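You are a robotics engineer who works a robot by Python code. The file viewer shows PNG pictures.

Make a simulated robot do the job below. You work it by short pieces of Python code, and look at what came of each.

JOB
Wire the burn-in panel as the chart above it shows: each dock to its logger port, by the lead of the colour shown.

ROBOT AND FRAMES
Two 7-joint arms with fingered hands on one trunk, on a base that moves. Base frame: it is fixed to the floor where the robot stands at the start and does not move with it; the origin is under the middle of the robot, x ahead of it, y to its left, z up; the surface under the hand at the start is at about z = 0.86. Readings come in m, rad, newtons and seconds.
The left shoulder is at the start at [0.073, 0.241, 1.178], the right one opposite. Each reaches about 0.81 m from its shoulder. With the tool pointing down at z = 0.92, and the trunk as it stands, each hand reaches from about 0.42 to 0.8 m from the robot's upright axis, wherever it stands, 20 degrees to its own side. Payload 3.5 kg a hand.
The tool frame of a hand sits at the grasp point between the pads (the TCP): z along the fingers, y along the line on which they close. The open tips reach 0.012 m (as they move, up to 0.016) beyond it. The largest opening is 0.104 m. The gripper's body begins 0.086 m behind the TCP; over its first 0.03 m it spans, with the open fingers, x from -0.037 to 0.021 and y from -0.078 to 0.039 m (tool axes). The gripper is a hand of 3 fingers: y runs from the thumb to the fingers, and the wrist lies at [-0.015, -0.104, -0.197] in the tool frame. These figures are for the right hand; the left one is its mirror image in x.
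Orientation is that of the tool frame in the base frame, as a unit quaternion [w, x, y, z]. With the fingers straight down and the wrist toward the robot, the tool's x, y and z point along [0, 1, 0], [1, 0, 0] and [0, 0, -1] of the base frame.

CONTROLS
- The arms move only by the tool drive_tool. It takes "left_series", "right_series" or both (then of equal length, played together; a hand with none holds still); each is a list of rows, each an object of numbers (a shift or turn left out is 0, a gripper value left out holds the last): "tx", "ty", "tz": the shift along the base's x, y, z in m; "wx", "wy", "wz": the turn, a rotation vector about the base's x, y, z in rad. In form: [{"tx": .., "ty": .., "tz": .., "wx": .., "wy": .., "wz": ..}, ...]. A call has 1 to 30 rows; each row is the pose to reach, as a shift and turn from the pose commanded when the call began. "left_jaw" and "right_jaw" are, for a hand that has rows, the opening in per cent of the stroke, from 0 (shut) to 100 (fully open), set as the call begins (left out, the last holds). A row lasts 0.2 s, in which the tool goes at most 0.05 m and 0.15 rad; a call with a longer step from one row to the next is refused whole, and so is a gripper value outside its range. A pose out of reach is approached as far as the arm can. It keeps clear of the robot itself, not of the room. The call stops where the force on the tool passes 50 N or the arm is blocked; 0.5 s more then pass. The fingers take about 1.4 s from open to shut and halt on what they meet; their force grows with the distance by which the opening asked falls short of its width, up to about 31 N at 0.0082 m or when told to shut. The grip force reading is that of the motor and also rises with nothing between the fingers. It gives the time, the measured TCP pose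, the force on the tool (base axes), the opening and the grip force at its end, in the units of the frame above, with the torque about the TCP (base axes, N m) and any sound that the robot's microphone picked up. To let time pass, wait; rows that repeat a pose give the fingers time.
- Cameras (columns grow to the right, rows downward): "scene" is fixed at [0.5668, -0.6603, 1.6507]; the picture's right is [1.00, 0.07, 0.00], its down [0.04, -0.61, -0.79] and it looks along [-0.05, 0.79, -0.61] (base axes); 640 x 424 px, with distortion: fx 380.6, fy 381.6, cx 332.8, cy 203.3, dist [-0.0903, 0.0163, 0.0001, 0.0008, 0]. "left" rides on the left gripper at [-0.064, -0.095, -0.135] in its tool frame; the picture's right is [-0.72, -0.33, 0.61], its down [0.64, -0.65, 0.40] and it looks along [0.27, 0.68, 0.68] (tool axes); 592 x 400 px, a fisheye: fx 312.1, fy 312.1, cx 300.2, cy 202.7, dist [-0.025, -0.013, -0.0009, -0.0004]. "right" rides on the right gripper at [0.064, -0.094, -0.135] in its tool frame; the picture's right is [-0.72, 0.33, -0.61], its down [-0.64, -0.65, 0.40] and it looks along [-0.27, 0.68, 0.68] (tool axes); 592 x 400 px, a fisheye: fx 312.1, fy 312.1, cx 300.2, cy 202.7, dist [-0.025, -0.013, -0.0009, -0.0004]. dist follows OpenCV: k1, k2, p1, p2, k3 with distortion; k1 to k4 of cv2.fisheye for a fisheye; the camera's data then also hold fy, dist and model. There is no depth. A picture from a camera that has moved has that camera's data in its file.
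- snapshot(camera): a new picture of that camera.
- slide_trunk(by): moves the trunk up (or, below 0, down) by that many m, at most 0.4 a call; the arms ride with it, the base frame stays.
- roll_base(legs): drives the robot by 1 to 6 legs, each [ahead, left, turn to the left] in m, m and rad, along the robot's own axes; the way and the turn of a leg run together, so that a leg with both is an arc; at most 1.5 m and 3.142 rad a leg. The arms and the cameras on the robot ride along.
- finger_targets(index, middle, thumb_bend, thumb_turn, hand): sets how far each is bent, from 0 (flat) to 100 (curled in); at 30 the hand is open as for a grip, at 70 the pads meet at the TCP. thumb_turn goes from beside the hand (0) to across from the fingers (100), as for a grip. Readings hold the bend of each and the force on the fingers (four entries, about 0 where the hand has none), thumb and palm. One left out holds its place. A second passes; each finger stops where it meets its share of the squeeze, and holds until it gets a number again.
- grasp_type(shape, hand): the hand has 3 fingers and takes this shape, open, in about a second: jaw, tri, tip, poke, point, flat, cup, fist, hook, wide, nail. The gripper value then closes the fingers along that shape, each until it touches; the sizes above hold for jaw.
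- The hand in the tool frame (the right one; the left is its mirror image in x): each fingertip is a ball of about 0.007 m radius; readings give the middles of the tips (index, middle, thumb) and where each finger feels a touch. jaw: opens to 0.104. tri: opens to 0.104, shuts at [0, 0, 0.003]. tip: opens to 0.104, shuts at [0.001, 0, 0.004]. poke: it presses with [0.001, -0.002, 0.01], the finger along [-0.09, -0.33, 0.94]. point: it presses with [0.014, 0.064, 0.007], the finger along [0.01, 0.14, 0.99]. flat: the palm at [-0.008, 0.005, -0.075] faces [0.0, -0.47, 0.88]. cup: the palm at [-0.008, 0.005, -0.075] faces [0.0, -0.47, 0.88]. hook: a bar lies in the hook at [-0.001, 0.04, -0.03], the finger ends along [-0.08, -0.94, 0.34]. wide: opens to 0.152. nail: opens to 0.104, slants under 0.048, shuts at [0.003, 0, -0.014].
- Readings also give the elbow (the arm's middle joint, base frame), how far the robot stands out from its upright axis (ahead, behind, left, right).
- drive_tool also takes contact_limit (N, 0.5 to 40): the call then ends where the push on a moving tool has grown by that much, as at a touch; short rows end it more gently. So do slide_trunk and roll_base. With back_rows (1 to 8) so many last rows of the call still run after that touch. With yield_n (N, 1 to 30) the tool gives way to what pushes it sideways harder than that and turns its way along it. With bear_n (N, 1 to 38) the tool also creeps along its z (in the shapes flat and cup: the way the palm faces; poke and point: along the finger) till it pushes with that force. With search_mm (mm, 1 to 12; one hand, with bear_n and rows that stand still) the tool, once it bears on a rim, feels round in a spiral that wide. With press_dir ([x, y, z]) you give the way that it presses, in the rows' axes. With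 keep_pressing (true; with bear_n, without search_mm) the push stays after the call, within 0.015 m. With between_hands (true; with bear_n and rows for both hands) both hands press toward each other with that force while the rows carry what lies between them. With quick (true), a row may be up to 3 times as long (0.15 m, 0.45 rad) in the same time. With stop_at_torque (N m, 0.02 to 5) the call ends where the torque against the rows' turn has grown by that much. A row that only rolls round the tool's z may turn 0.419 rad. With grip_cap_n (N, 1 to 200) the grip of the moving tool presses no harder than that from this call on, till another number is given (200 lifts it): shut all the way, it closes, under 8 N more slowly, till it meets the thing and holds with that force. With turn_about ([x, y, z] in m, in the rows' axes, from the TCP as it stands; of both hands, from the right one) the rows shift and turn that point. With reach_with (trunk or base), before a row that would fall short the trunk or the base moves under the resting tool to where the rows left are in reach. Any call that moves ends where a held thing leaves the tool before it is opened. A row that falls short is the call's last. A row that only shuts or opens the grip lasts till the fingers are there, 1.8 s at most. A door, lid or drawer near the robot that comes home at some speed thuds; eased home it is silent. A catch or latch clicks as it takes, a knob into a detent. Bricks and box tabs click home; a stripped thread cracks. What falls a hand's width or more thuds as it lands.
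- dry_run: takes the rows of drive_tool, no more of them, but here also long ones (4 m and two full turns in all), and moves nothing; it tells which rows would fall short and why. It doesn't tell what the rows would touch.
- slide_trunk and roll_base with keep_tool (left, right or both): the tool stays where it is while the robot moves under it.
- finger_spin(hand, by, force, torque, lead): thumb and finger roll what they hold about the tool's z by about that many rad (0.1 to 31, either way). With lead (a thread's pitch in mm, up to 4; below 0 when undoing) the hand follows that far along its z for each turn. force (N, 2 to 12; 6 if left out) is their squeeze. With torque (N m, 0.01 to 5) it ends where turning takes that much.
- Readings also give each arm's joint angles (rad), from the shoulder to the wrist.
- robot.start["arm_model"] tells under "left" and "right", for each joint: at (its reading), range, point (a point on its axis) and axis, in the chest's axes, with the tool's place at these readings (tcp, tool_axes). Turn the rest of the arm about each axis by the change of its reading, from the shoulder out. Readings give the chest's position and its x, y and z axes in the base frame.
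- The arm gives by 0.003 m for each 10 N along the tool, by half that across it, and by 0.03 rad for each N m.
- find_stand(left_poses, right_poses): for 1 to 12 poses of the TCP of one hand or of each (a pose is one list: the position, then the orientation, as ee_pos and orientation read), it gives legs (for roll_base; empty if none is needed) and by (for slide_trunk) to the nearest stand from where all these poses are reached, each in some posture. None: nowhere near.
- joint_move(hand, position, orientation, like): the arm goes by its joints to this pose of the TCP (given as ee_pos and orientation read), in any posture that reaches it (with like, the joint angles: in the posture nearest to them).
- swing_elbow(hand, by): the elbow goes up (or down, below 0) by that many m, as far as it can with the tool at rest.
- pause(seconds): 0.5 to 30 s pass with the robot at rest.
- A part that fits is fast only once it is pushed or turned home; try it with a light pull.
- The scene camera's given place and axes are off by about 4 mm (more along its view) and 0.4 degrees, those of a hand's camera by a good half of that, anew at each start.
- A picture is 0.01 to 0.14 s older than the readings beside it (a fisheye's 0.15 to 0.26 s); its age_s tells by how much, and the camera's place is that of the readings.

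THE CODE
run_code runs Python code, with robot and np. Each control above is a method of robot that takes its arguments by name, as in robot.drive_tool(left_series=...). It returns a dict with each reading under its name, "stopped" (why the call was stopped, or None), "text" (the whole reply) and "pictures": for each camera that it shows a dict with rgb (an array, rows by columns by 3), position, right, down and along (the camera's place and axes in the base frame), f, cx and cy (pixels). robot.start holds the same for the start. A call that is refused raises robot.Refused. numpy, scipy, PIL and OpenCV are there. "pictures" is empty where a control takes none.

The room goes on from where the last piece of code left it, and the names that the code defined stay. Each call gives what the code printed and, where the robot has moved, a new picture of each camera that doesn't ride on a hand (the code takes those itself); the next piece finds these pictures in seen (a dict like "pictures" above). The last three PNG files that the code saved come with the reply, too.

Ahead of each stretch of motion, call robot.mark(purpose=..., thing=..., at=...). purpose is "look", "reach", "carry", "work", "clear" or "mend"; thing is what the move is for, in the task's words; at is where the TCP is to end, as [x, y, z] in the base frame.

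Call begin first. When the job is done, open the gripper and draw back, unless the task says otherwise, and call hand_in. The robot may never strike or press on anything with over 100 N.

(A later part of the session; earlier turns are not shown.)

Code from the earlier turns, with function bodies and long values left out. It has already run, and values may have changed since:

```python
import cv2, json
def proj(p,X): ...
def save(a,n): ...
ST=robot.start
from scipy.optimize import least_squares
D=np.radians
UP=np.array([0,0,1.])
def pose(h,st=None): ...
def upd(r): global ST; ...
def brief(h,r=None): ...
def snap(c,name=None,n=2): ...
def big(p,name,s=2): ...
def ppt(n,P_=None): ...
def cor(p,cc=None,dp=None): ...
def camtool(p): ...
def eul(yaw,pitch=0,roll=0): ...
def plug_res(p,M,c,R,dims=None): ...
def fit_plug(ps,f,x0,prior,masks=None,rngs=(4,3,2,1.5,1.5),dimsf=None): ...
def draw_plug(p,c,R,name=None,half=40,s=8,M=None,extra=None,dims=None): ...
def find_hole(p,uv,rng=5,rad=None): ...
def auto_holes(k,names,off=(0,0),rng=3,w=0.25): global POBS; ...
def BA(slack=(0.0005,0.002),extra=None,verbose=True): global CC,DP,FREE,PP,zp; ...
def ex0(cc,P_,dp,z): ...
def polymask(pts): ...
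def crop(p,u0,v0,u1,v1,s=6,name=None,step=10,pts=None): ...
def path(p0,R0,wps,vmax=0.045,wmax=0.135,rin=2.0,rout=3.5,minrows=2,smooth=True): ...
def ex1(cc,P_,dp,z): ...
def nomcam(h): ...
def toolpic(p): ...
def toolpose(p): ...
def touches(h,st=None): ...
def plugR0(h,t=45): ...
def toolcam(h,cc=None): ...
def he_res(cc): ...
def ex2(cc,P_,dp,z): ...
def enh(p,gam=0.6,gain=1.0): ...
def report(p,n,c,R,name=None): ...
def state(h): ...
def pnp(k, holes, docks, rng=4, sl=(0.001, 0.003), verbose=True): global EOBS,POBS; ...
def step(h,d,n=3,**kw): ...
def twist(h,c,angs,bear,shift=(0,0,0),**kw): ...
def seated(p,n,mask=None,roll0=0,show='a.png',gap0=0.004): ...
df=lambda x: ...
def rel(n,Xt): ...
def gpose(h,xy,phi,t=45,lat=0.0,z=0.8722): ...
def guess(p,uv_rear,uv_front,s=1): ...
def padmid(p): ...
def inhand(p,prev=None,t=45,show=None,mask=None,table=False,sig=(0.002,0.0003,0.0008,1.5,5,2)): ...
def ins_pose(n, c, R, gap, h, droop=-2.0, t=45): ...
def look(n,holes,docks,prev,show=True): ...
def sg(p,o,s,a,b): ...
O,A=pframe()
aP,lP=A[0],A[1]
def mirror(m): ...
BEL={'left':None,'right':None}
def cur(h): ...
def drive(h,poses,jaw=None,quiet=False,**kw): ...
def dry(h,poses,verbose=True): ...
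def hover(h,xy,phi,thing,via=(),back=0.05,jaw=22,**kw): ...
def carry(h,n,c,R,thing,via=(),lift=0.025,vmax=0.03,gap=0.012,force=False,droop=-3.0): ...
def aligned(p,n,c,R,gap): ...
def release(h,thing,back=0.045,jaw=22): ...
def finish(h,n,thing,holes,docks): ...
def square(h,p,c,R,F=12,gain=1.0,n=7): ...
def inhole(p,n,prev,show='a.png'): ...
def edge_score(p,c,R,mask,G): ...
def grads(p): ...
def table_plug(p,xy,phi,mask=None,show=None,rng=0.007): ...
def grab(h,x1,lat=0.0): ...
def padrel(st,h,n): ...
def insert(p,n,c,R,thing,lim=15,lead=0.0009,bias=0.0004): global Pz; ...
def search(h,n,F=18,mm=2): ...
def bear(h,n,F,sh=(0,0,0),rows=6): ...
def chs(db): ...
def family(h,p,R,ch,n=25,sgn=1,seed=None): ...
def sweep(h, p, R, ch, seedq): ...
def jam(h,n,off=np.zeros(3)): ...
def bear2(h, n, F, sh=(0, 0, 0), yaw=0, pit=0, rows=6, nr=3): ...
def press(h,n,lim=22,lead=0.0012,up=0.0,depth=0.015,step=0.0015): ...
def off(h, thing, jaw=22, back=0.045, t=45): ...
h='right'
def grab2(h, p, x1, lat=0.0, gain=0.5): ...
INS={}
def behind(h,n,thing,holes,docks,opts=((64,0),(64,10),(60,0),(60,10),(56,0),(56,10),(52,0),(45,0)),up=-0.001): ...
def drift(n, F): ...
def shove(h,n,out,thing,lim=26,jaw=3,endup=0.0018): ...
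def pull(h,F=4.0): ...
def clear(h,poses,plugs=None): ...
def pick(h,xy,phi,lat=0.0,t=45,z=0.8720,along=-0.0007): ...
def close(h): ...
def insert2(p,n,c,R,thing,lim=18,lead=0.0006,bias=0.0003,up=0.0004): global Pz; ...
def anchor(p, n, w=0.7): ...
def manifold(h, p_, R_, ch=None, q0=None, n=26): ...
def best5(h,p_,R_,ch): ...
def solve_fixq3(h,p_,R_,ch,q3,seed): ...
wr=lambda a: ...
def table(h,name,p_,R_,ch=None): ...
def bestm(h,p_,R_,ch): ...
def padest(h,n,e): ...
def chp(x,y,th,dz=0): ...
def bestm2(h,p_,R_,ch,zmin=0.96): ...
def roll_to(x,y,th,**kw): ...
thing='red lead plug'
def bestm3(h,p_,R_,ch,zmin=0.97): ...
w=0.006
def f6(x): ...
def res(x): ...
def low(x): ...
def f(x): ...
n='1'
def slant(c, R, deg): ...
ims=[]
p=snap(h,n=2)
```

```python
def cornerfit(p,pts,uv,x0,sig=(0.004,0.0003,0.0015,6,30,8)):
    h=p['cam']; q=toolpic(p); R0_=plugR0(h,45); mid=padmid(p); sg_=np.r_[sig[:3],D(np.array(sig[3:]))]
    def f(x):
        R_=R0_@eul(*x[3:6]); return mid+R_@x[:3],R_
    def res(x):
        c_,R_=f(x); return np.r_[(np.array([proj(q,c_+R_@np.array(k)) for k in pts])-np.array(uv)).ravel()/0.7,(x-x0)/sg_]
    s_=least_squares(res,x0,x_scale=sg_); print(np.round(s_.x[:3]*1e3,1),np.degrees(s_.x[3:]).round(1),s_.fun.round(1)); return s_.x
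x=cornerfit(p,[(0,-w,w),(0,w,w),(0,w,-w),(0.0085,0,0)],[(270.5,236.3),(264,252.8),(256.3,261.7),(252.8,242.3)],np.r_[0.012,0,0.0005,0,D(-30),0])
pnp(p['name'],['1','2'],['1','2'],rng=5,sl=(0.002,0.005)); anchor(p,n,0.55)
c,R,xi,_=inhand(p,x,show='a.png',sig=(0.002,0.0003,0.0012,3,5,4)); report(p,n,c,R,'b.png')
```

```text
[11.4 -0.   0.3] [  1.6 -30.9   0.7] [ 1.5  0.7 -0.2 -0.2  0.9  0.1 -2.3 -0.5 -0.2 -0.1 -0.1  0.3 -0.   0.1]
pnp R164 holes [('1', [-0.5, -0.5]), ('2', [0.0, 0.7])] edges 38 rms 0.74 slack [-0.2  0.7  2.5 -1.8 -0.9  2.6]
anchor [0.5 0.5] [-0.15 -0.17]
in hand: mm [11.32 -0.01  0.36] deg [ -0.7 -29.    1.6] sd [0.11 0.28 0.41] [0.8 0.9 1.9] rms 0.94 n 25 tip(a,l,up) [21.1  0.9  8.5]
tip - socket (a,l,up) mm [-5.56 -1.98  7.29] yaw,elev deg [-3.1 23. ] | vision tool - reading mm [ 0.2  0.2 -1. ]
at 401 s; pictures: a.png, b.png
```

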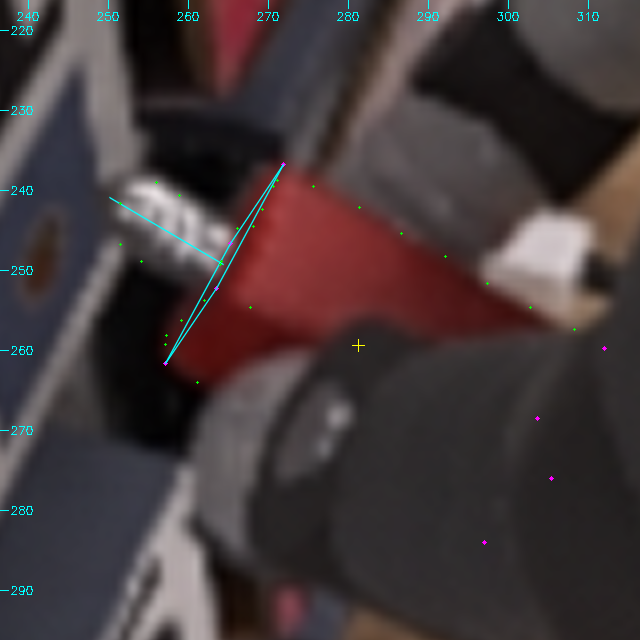

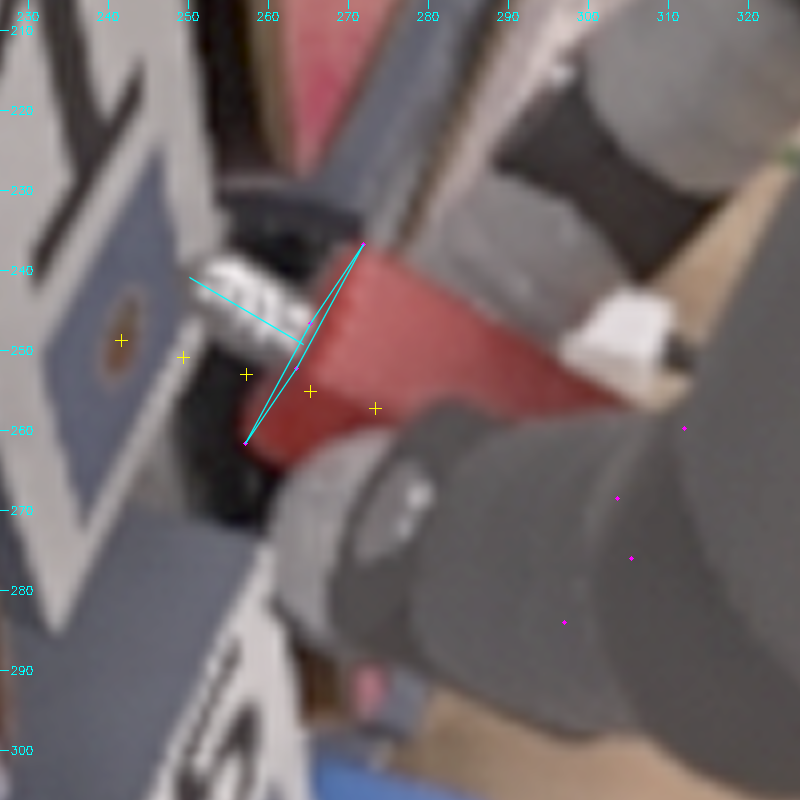

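```python
c2,R2=slant(c,R,14); Pa,Ra=aligned(p,n,c2,R2,0.003); print(np.degrees(np.arccos(-Ra[2,2])))
BEL[h]=None; Pa,Ra=aligned(p,n,c2,R2,0.003)
p0,R0=cur(h); pa=path(p0,R0,[(Pa,Ra)],vmax=0.003,wmax=0.03,rin=1,rout=1); print(len(pa))
r=dry(h,pa+[(Pa+0.015*aP+[0,0,0.005],Ra)])
if 'every row' in r['text']:
    robot.mark(purpose='carry',thing=thing,at=Pa.tolist()); drive(h,pa)
    p=snap(h); pnp(p['name'],['1'],['1','2'],rng=5,sl=(0.002,0.005)); anchor(p,n,0.6)
    c,R,xi,_=inhand(p,xi,show='a.png',sig=(0.002,0.0003,0.0012,2,6,4)); report(p,n,c,R,'b.png')
```

```text
30.12625064132322
8
every row is in reach
t=402.8 stop=None p=[0.6523 0.3125 1.0923] F=[-1.0, -1.4, -0.7] T=[0.01, -0.06, 0.01] w=0.006 g=11.6 ff=[11.6, 0.0, 0.1, 0.0, 11.5, 0.1]
   tips [[0.0014, 0.0098, 0.0047], [-0.0085, -0.0024, -0.0589], [0.001, -0.0115, 0.0035]] q [2.344, 0.03, -2.0, 1.084, -1.634, 1.915, -0.407]
    right_touch: [[0.0015, 0.0063, 0.0041], -, [0.0009, -0.0069, 0.0042]] | right joints allow a turn about the tool's z of: [0.698, -2.443]
pnp R165 holes [('1', [2.1, -2.4])] edges 30 rms 0.89 slack [ 0.2  0.3  1.1  1.3 -0.4  2.5]
residual too large [-2.1242  2.3844]
in hand: mm [11.32 -0.02  0.17] deg [ -2.1 -31.7   1.1] sd [0.1  0.28 0.42] [0.9 1.1 2.1] rms 0.94 n 25 tip(a,l,up) [21.4 -0.1  9. ]
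tip - socket (a,l,up) mm [-2.79 -1.44  0.33] yaw,elev deg [-1.  16.6] | vision tool - reading mm [ 0.4  0.4 -0.6]
at 405 s; pictures: scene, a.png, b.png
```

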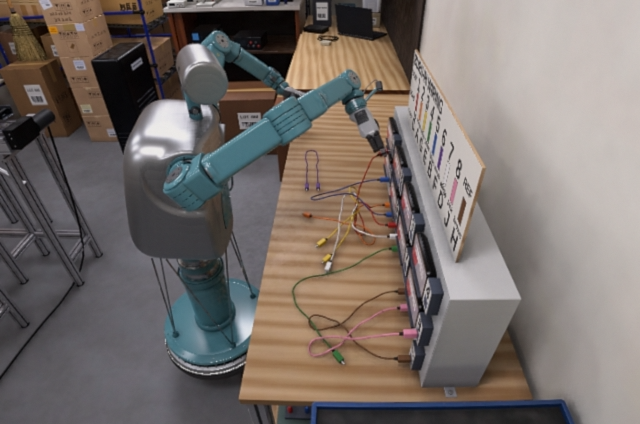

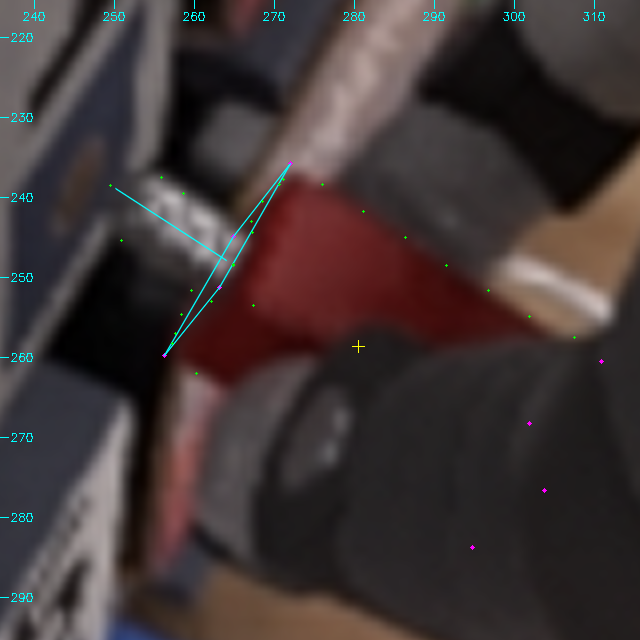

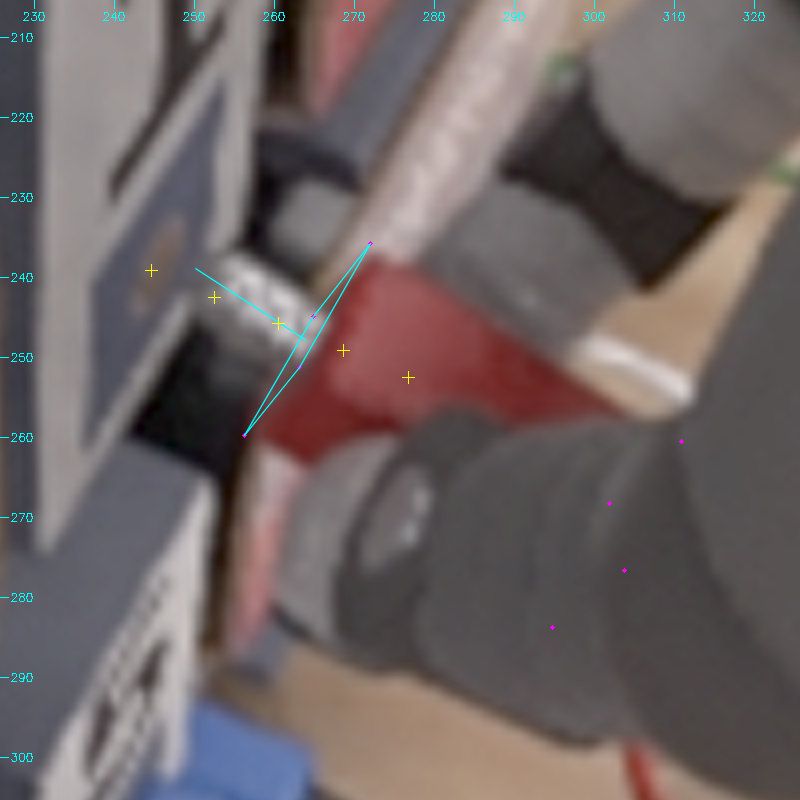

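```python
tp,tR=toolpose(cor(p)); p0,R0=cur(h); INS['e']=tp-p0; INS['dR']=tR@R0.T
Pz=pose(h)[0]+0.003*aP
robot.mark(purpose='work',thing=thing,at=(Pz+0.0095*aP+0.005*UP).tolist())
sd_=0.0003*lP+0.0004*UP
pa=[(p0+sd_+aP*0.0015*i+UP*0.0004*max(i-3,0),R0) for i in range(1,7)]
r=drive(h,pa,contact_limit=4.0); print('depth,l,up',np.round(A@(pose(h)[0]-Pz)*1e3,1), np.round(A@np.array(ST[h+'_contact_force']),1))
p=snap(h,n=1); crop(p,225,210,325,290,10,'a.png')
```

```text
t=406.8 stop=stopped in row 6 (right hand): the force on the tool changed by as much as was asked; the commanded pose now lies on the row's line, as far along as the tool got p=[0.6566 0.3157 1.0924] F=[-3.0, -1.0, -0.6] T=[0.01, -0.03, 0.01] w=0.0055 g=12.2 ff=[11.6, 0.0, 0.1, 0.0, 11.5, 0.0]
   tips [[0.0014, 0.0098, 0.0047], [-0.0085, -0.0024, -0.0589], [0.001, -0.0115, 0.0035]] q [2.337, 0.016, -2.005, 1.052, -1.641, 1.908, -0.426]
    right_touch: [[0.0015, 0.0058, 0.0035], -, [0.0013, -0.0071, 0.0038]] | right joints allow a turn about the tool's z of: [0.698, -2.443] | stopped in row 6 (right hand): the force on the tool changed by as much as was asked; the commanded pose now lies on the row's line, as far along as the tool got
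depth,l,up [1.5 2.9 0.1] [-3.1 -0.8 -0.6]
at 408 s; pictures: scene, a.png
```

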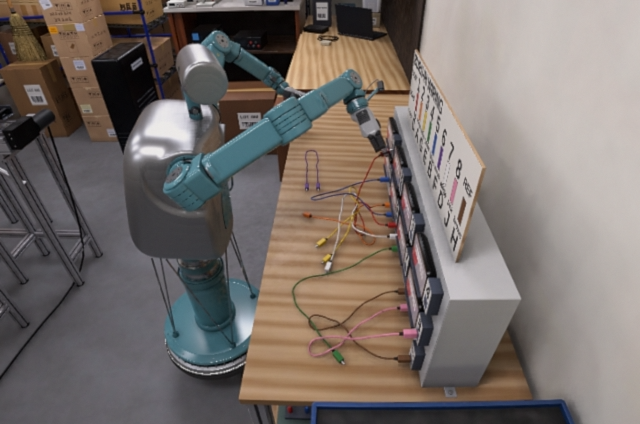

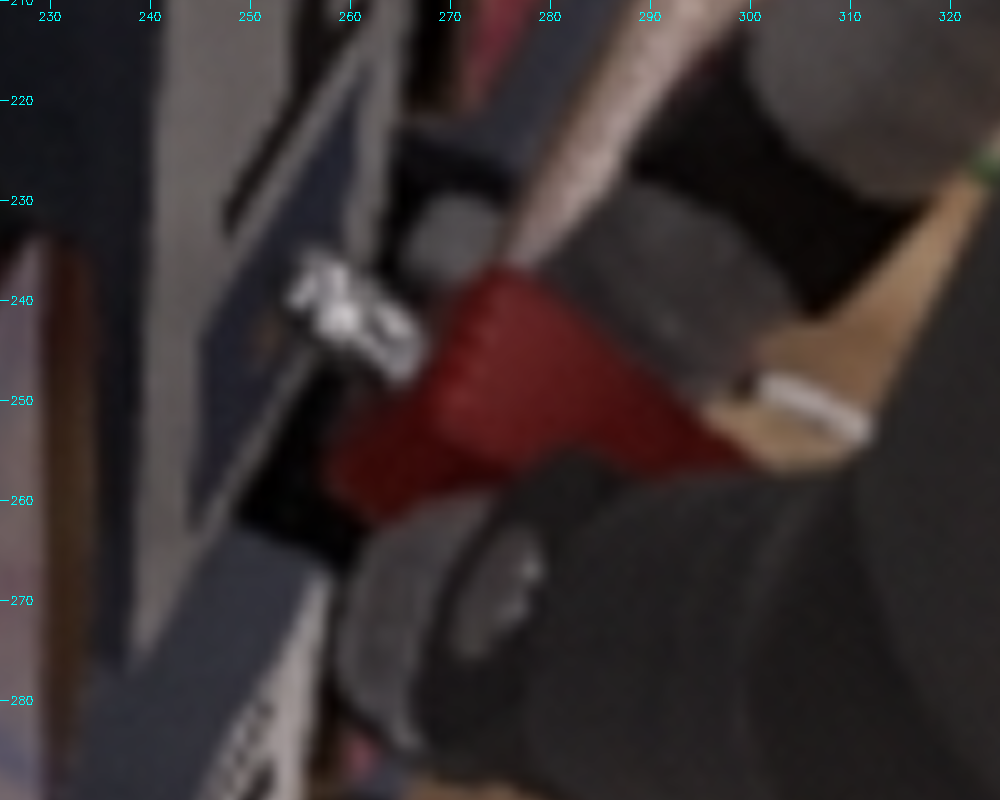

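```python
p=snap(h,n=4); pnp(p['name'],[],['1','2'],rng=5,sl=(0.002,0.005))
x=cornerfit(p,[(0,-w,w),(0,w,w),(0,w,-w)],[(275,236),(267,252),(256.8,257.2)],np.r_[0.0113,0,0.0003,0,D(-38),0])
c,R,xi,_=inhand(p,x,show='a.png',sig=(0.001,0.0003,0.0008,2,5,3)); report(p,n,c,R,'b.png'); crop(enh(p),235,220,285,270,20,'c.png',step=5)
print(cur(h)[0],pose(h)[0])
```

```text
pnp R167 holes [] edges 38 rms 1.41 slack [ 1.2 -0.4  1.9 -0.1 -0.5  4.4]
[11.2 -0.   0.5] [  0.2 -43.3  -2.4] [ 0.7 -0.5 -0.3 -0.  -0.5  0.7 -0.  -0.2  0.1  0.  -0.2 -0.3]
in hand: mm [11.77  0.03  0.21] deg [ -2.8 -40.1   1.3] sd [0.12 0.26 0.38] [0.8 0.9 1.9] rms 0.90 n 23 tip(a,l,up) [19.8 -0.  12. ]
tip - socket (a,l,up) mm [0.78 0.29 3.98] yaw,elev deg [-1.2 24.4] | vision tool - reading mm [ 0.3 -1.  -0.3]
[0.6566 0.3157 1.0924] [0.6566 0.3157 1.0924]
at 408 s; pictures: a.png, b.png, c.png
```

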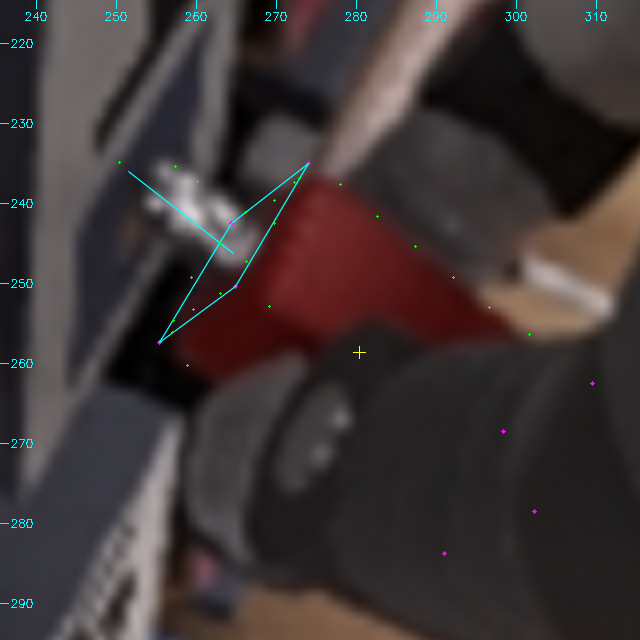

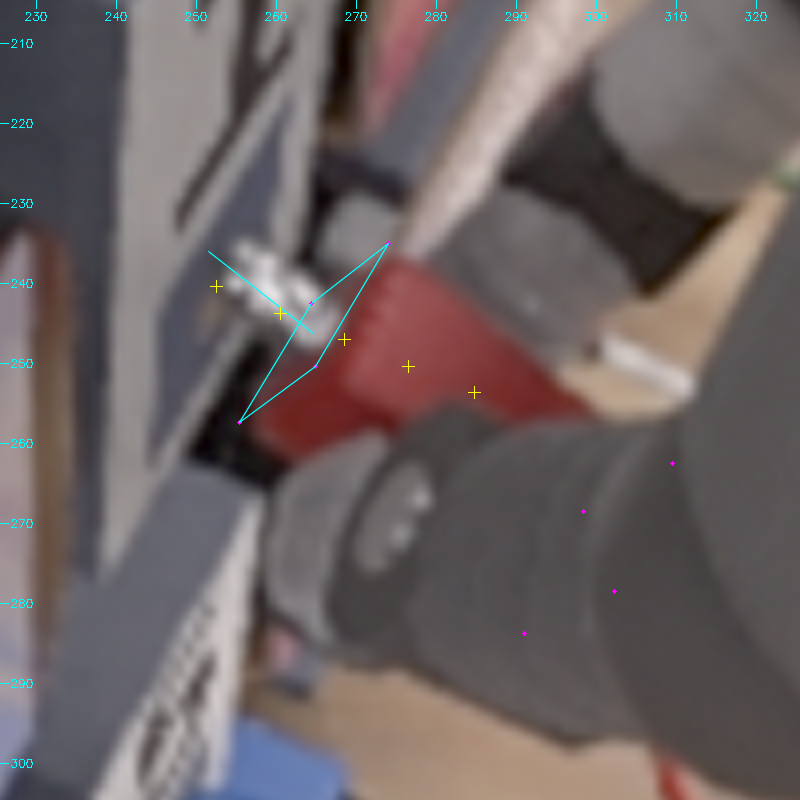

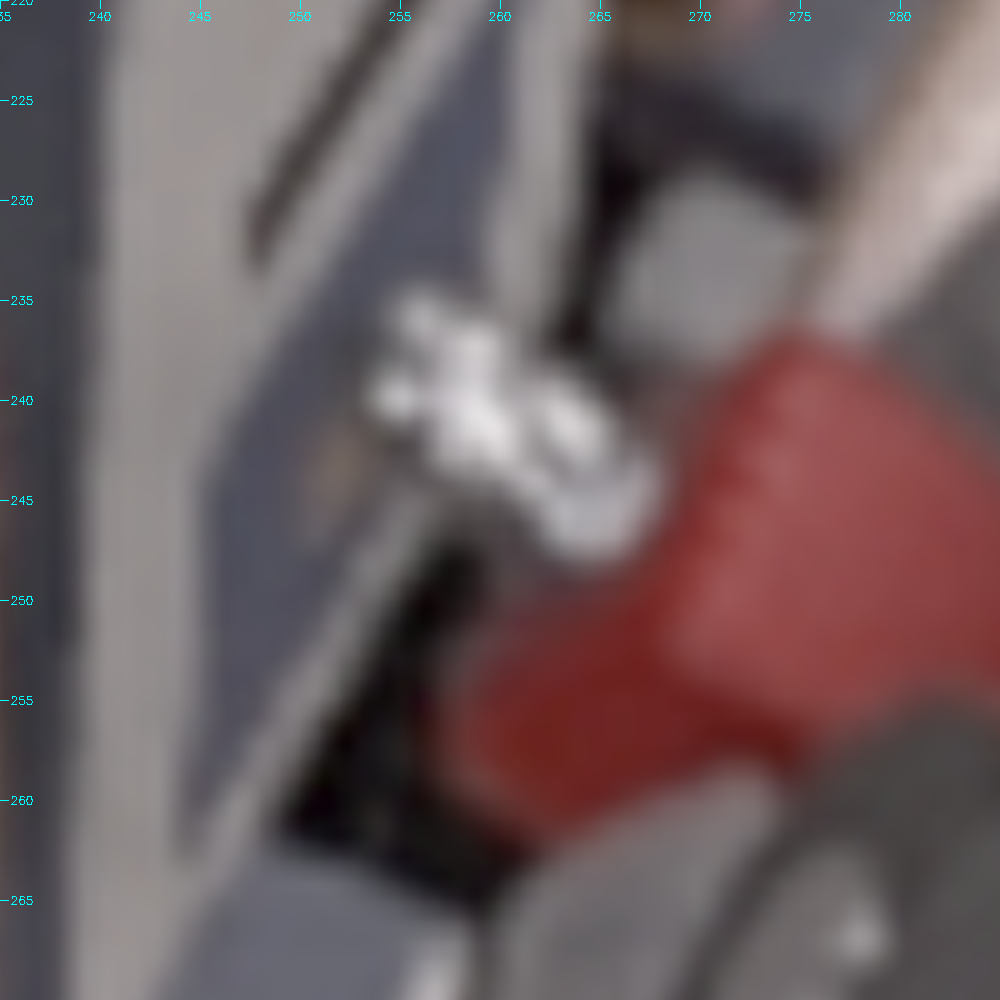

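```python
p0,R0=cur(h); d=-0.0035*aP-0.0050*UP-0.0003*lP
pa=[(p0-0.0025*aP-0.001*UP,R0),(p0+d*[1,1,0.7],R0),(p0+d,R0),(p0+d,R0)]
drive(h,pa); print(cur(h)[0]-pose(h)[0])
p=snap(h,n=3); pnp(p['name'],['1'],['1','2'],rng=5,sl=(0.002,0.005)); anchor(p,n,0.6)
c,R,xi,_=inhand(p,xi,show='a.png',sig=(0.001,0.0003,0.0008,2,5,3)); report(p,n,c,R,'b.png'); crop(enh(p),230,215,280,265,20,'c.png',step=5,pts=[proj(cor(p),ppt(n))])
```

```text
t=409.2 stop=None p=[0.6532 0.3133 1.0886] F=[-0.8, -0.2, -0.4] T=[0.01, -0.02, 0.02] w=0.0055 g=11.8 ff=[11.5, 0.0, 0.0, 0.0, 11.4, 0.0]
   tips [[0.0014, 0.0098, 0.0047], [-0.0085, -0.0024, -0.0589], [0.0019, -0.0124, 0.0026]] q [2.335, 0.026, -2.004, 1.086, -1.637, 1.908, -0.4]
    right_touch: [[0.0002, 0.0056, 0.0032], -, [0.002, -0.0068, 0.0038]] | right joints allow a turn about the tool's z of: [0.698, -2.443]
[-0.0001  0.0019 -0.0012]
pnp R168 holes [('1', [2.7, -3.7])] edges 35 rms 0.99 slack [ 0.7  0.3  2.   1.2 -0.3  2.5]
residual too large [-2.705   3.7445]
in hand: mm [11.69  0.01  0.33] deg [ -4.6 -39.1   3.4] sd [0.12 0.27 0.37] [0.9 0.9 2. ] rms 0.93 n 22 tip(a,l,up) [19.7 -0.3 12.1]
tip - socket (a,l,up) mm [-2.42 -0.21 -1.28] yaw,elev deg [-2.6 23.5] | vision tool - reading mm [ 0.6  1.  -1.9]
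at 410 s; pictures: scene, a.png, b.png, c.png
```

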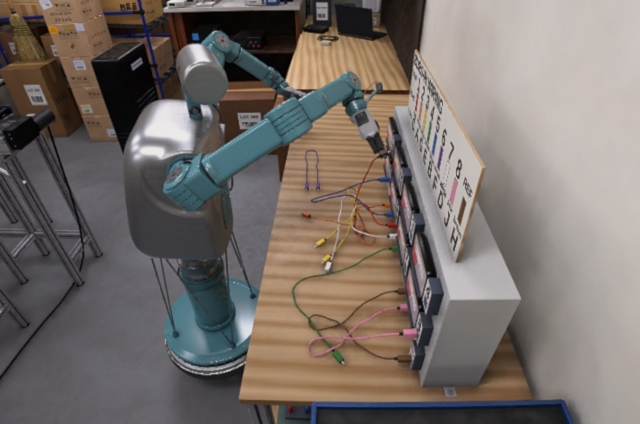

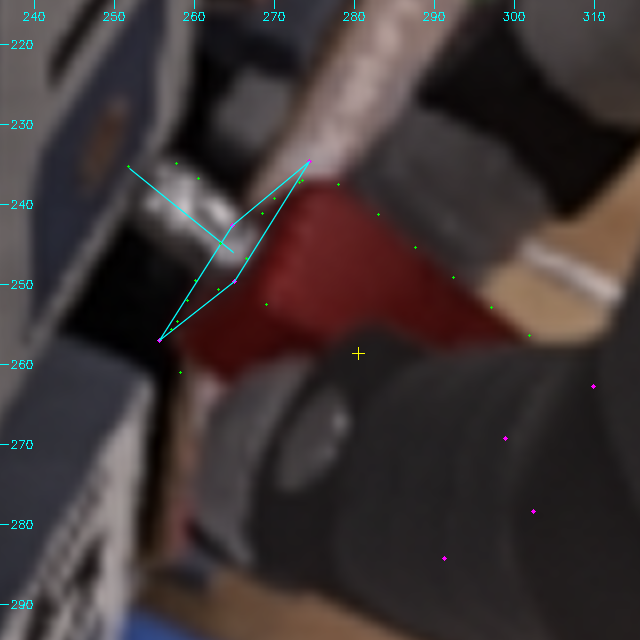

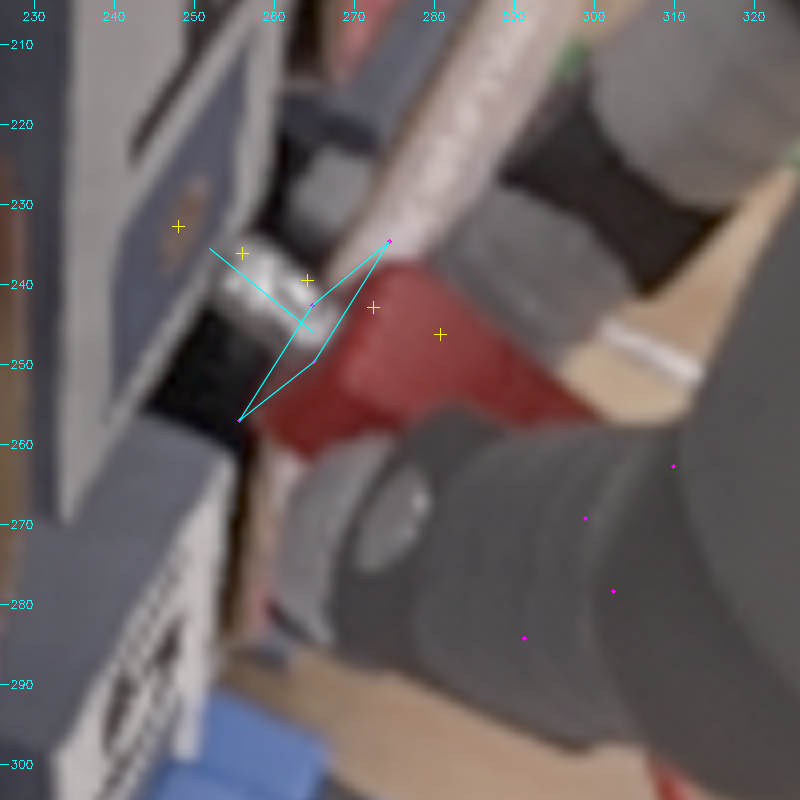

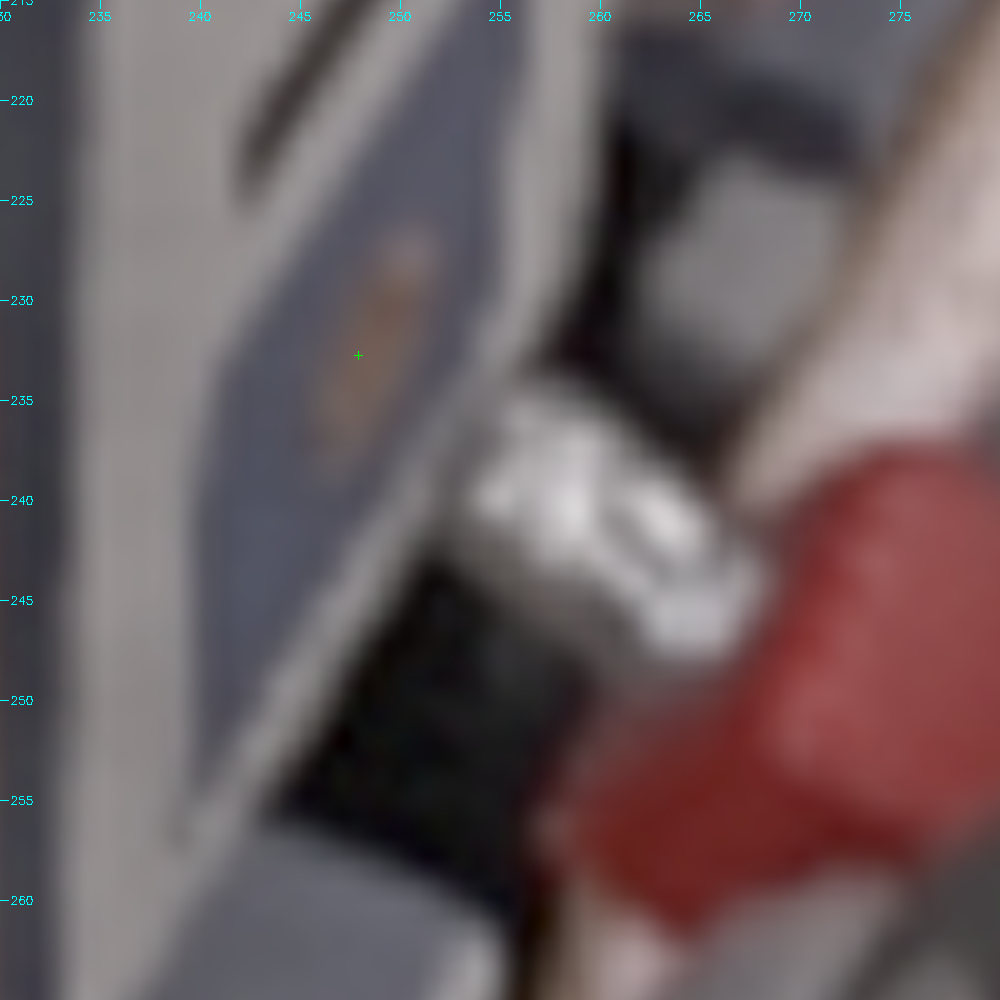

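```python
p0,R0=cur(h); ax=np.cos(D(21))*aP+np.sin(D(21))*UP; m0=p0.copy()
pa=[(p0+ax*0.0012*i,R0) for i in range(1,9)]
r=drive(h,pa,contact_limit=3.0); print('moved a,l,up',np.round(A@(pose(h)[0]-m0)*1e3,1), np.round(A@np.array(ST[h+'_contact_force']),1))
p=snap(h,n=3); pnp(p['name'],[],['1','2'],rng=5,sl=(0.002,0.005))
c,R,xi,_=inhand(p,xi,sig=(0.001,0.0003,0.0008,2,5,3)); report(p,n,c,R,'b.png'); crop(enh(p),235,215,285,265,20,'c.png',step=5,pts=[proj(cor(p),ppt(n))])
```

```text
t=412.3 stop=stopped in row 7 (right hand): the force on the tool changed by as much as was asked; the commanded pose now lies on the row's line, as far along as the tool got p=[0.6591 0.3136 1.089 ] F=[-1.0, -0.2, -1.5] T=[-0.01, 0.0, -0.06] w=0.0061 g=12.5 ff=[12.4, 0.0, 0.0, 0.0, 11.6, 0.0]
   tips [[0.0014, 0.0098, 0.0047], [-0.0085, -0.0024, -0.0589], [-0.0001, -0.012, 0.0026]] q [2.33, 0.017, -2.007, 1.049, -1.644, 1.902, -0.428]
    right_touch: [[0.0003, 0.0059, 0.0051], -, [0.0009, -0.0072, 0.0033]] | right joints allow a turn about the tool's z of: [0.698, -2.443] | stopped in row 7 (right hand): the force on the tool changed by as much as was asked; the commanded pose now lies on the row's line, as far along as the tool got
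moved a,l,up [ 5.9 -1.9  1.6] [-1.  -0.1 -1.5]
pnp R169 holes [] edges 36 rms 1.43 slack [ 0.7 -0.2  1.3  1.9 -0.5  1.8]
in hand: mm [11.5  -0.    0.68] deg [ -4.6 -39.3   5.3] sd [0.12 0.27 0.35] [0.9 0.9 1.8] rms 0.84 n 24 tip(a,l,up) [19.  -0.4 11.5]
tip - socket (a,l,up) mm [ 2.01 -1.1   0.88] yaw,elev deg [-2.6 23.7] | vision tool - reading mm [0.  0.3 0.2]
at 412 s; pictures: scene, b.png, c.png
```

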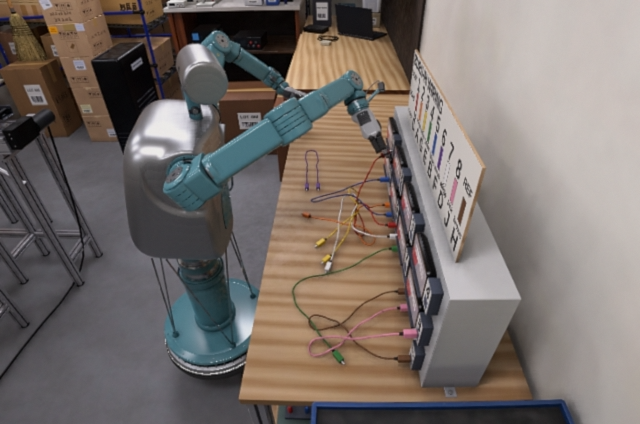

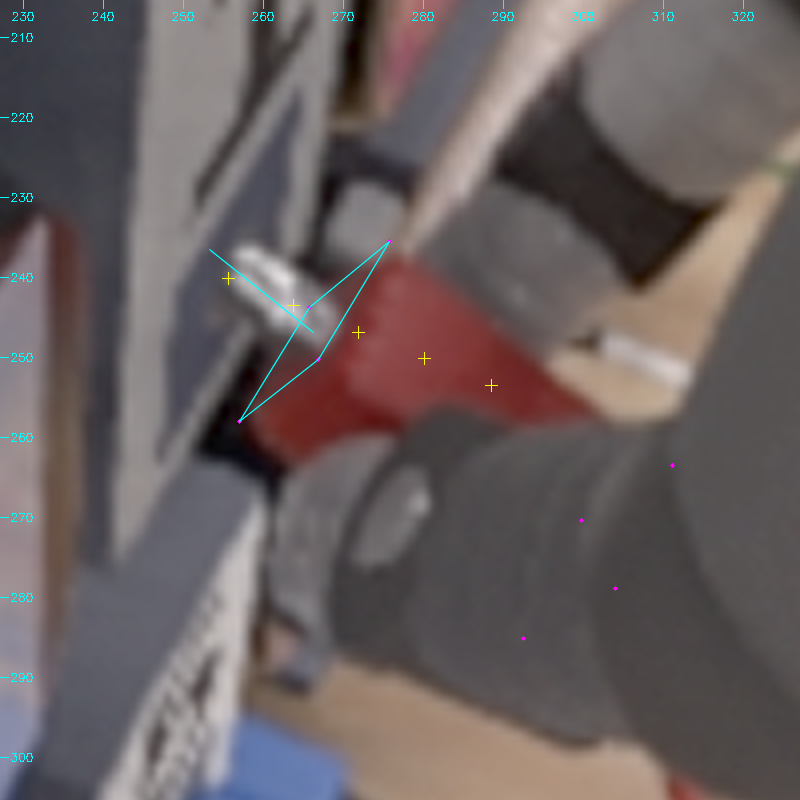

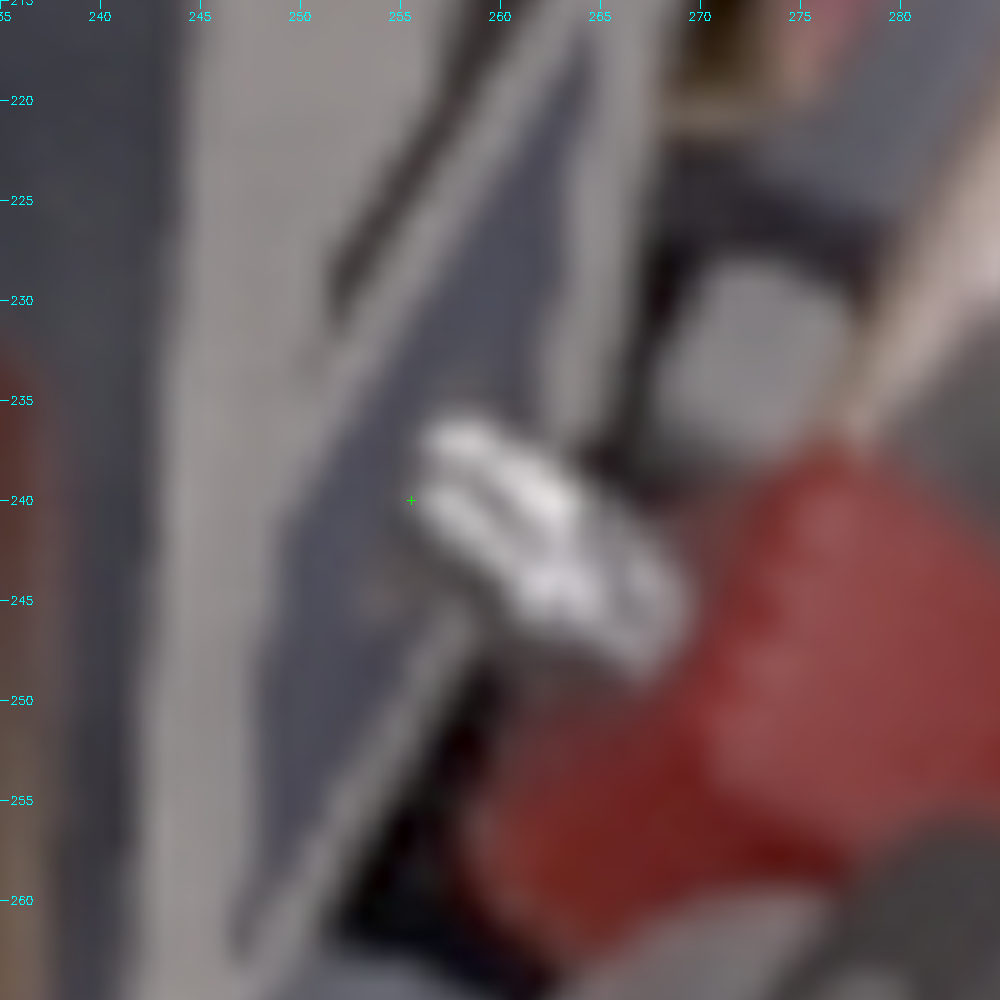

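```python
p0,R0=cur(h); m0=pose(h)[0]
pa=[(p0+UP*0.0072*min(i,6)/6+lP*0.0005*min(i,6)/6,R0) for i in range(1,8)]
r=drive(h,pa,bear_n=4.0,press_dir=aP.tolist()); print('moved a,l,up',np.round(A@(pose(h)[0]-m0)*1e3,1), np.round(A@np.array(ST[h+'_contact_force']),1),padrel(ST,h,n))
p=snap(h,n=3); pnp(p['name'],[],['1','2'],rng=5,sl=(0.002,0.005)); crop(enh(p),235,215,325,285,11,'c.png',step=10,pts=[proj(cor(p),ppt(n))])
```

```text
t=413.9 stop=None p=[0.6588 0.3146 1.0949] F=[-6.0, -2.9, -6.1] T=[0.01, 0.06, -0.07] w=0.0061 g=12.6 ff=[12.6, 0.1, 0.0, 0.0, 10.3, 0.1]
   tips [[0.001, 0.0112, 0.0058], [-0.0085, -0.0024, -0.0589], [-0.0001, -0.012, 0.0026]] q [2.335, 0.009, -2.005, 1.026, -1.641, 1.911, -0.447]
    right_touch: [[0.0016, 0.0067, 0.0046], -, [0.0001, -0.0059, 0.0031]] | right joints allow a turn about the tool's z of: [0.524, -2.443]
moved a,l,up [-0.2  1.   5.9] [-6.2 -2.5 -6.1] (array([-17. ,  -0.3,  -2.9]), array([-6.2, -2.5, -6.1]))
pnp R170 holes [] edges 35 rms 1.35 slack [ 0.8  1.   0.8  2.2 -2.3  3. ]
at 416 s; pictures: scene, c.png
```

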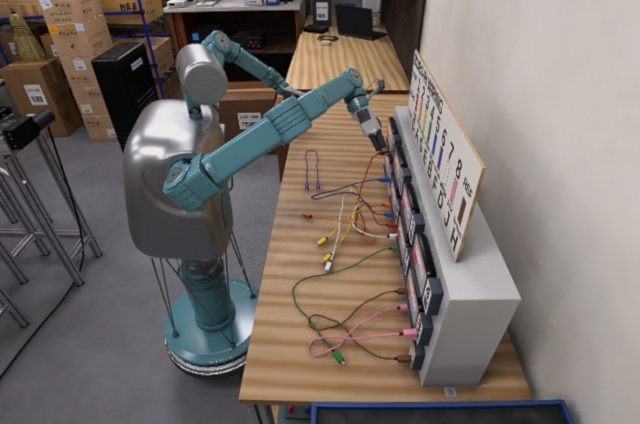

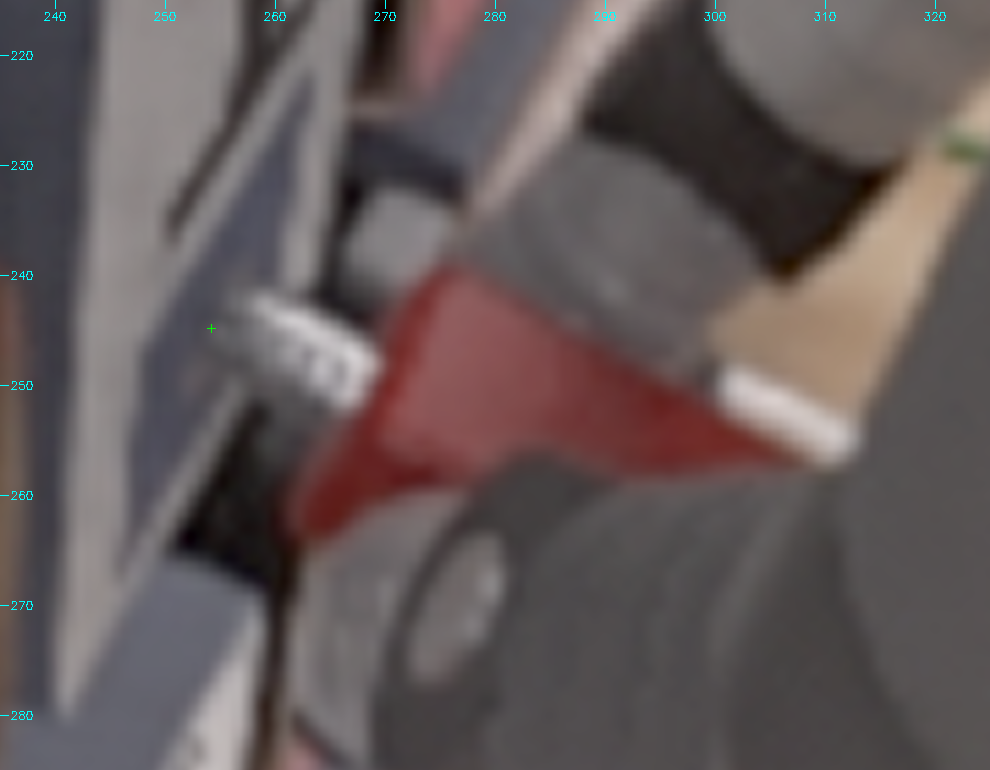

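```python
p=snap(h,n=3); pnp(p['name'],[],['1','2'],rng=5,sl=(0.002,0.005))
x=cornerfit(p,[(0,-w,w),(0,w,w),(0,w,-w)],[(276,239),(269,254),(261,264)],np.r_[0.0105,0,0.0003,0,D(-28),0])
c,R,xi,_=inhand(p,x,show='a.png',sig=(0.001,0.0003,0.0008,2,5,3)); report(p,n,c,R,'b.png'); big(p,'c.png')
r=upd(robot.pause(seconds=0.5)); brief(h); print(padrel(ST,h,n))
```

```text
pnp R171 holes [] edges 36 rms 1.41 slack [ 1.2 -0.3  2.6 -1.8  1.2  3.2]
[ 8.5  0.  -0.4] [  1.6 -31.5   4.1] [-0.1 -0.1 -0.1  0.1  0.2 -0.2 -0.5  0.1 -0.5  0.3 -0.1  0.5]
in hand: mm [ 8.36  0.13 -1.01] deg [  0.7 -32.7   3.4] sd [0.11 0.27 0.36] [0.9 0.9 2.8] rms 0.83 n 19 tip(a,l,up) [18.9  0.4  6.4]
tip - socket (a,l,up) mm [0.35 0.77 1.73] yaw,elev deg [ 1.4 17.2] | vision tool - reading mm [-0.   0.4  0.2]
t=422.9 stop=None p=[0.6598 0.3154 1.0963] F=[-2.5, -2.4, -3.3] T=[0.0, 0.02, 0.01] w=0.005 g=12.0 ff=[12.6, 0.0, 0.0, 0.0, 11.0, 0.0]
   tips [[0.0023, 0.0102, 0.0053], [-0.0085, -0.0024, -0.0589], [0.0023, -0.0121, 0.0028]] q [2.335, 0.009, -2.005, 1.023, -1.644, 1.909, -0.449]
    left_mean force: [-0.22, 0.7, 0.13] | right_mean force: [-2.61, -1.66, -3.32] | right_touch: [[0.0018, 0.0063, 0.0043], -, [0.002, -0.0072, 0.0029]]
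(array([-14.8,   1.2,  -0.6]), array([-2.6, -2.2, -3.3]))
at 423 s; pictures: scene, a.png, b.png, c.png
```

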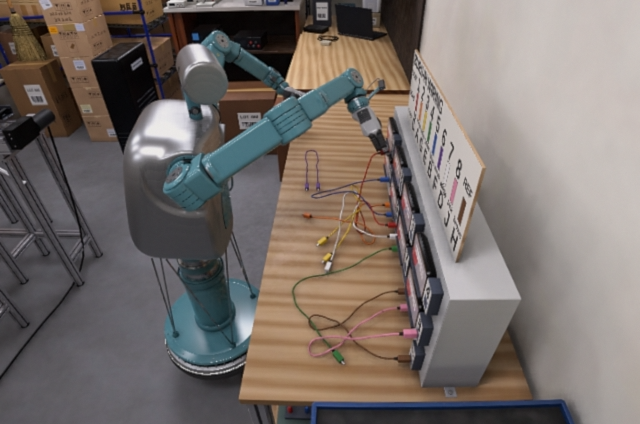

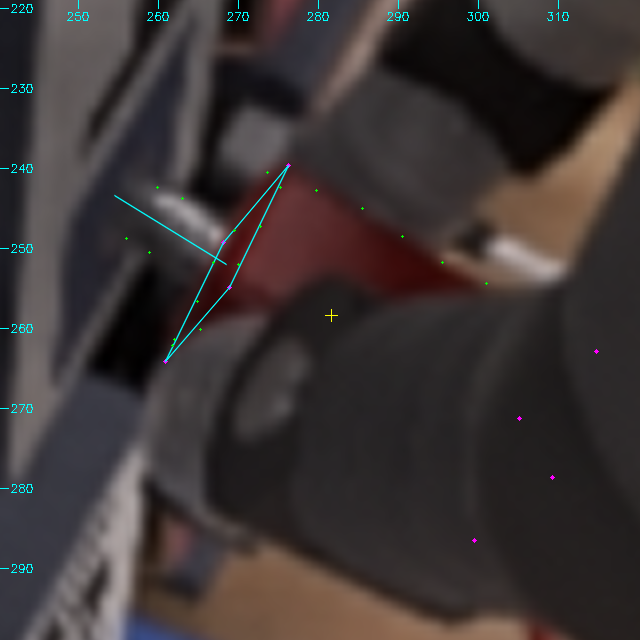

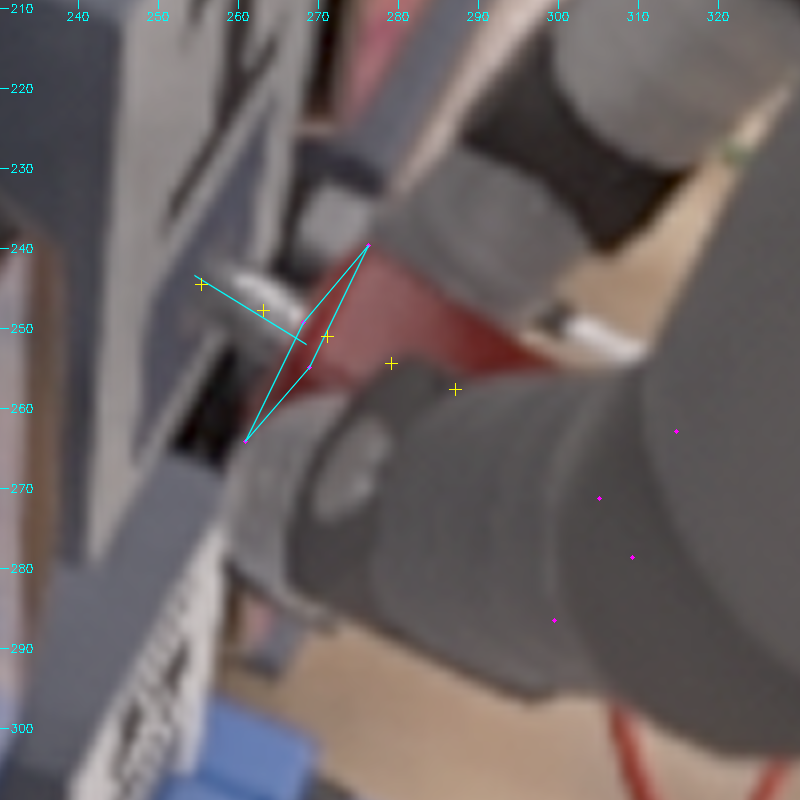

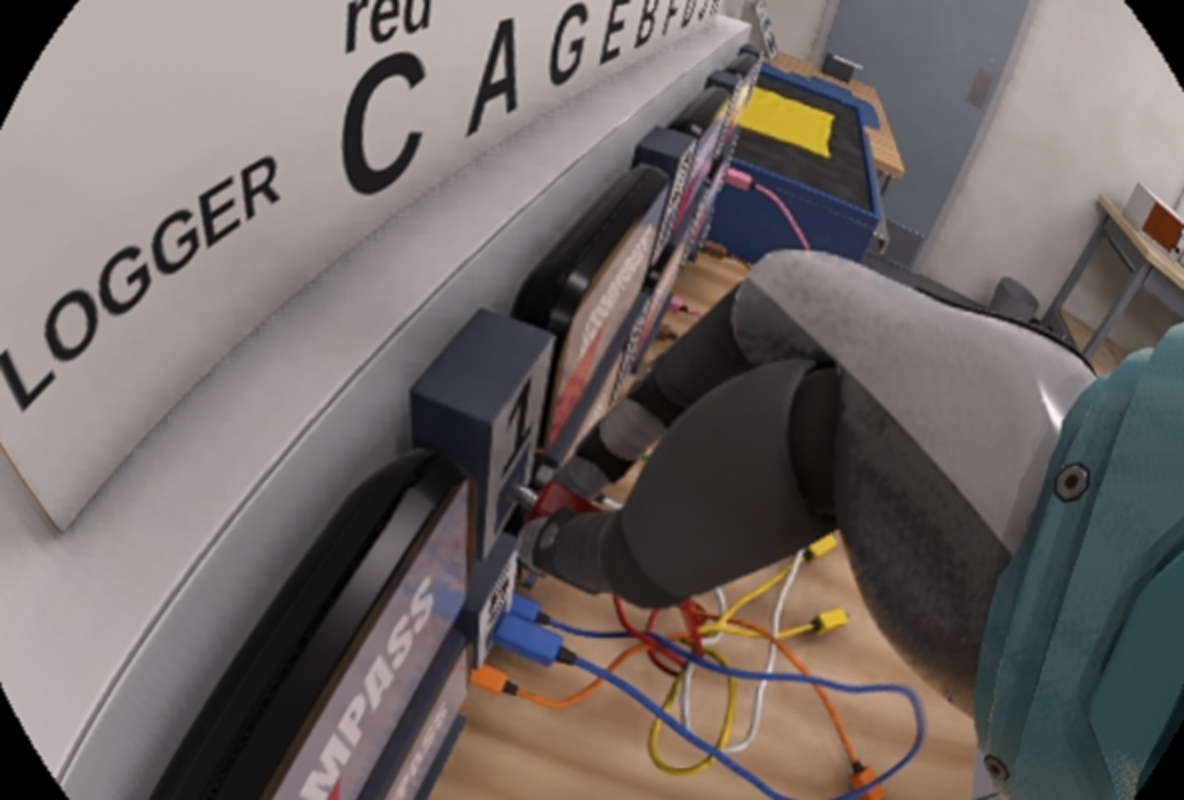

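```python
BEL[h]=None; p0,R0=cur(h); m0=pose(h)[0]; print(np.round(A@(p0-m0)*1e3,1))
sd_=-0.0018*lP-0.0022*UP
pa=[(p0+sd_*0.6,R0),(p0+sd_,R0)]+[(p0+sd_+aP*0.001*i+UP*0.00035*i,R0) for i in range(1,8)]
r=drive(h,pa,jaw=0,grip_cap_n=20,contact_limit=7.0); print('moved a,l,up',np.round(A@(pose(h)[0]-m0)*1e3,1),padrel(ST,h,n))
p=snap(h,n=1); crop(enh(p),235,215,325,285,11,'c.png',step=10)
```

```text
[0. 0. 0.]
t=425.0 stop=stopped in row 8 (right hand): the force on the tool changed by as much as was asked; the commanded pose now lies on the row's line, as far along as the tool got p=[0.6626 0.3128 1.0952] F=[-3.6, -0.2, -1.3] T=[-0.02, 0.01, 0.02] w=0.0038 g=19.7 ff=[20.4, 0.0, 0.0, 0.0, 20.8, 0.0]
   tips [[0.0006, 0.0093, 0.0043], [-0.0082, -0.0016, -0.0581], [-0.0016, -0.0119, 0.003]] q [2.334, 0.014, -2.007, 1.021, -1.648, 1.906, -0.457]
    right_touch: [[0.0005, 0.0066, 0.0036], -, [-0.0005, -0.0072, 0.0034]] | right joints allow a turn about the tool's z of: [0.524, -2.443] | stopped in row 8 (right hand): the force on the tool changed by as much as was asked; the commanded pose now lies on the row's line, as far along as the tool got
moved a,l,up [ 2.6 -2.8 -1.1] (array([-14.4,  -1.5,  -2.6]), array([-3.6,  0. , -1.3]))
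at 425 s; pictures: scene, c.png
```

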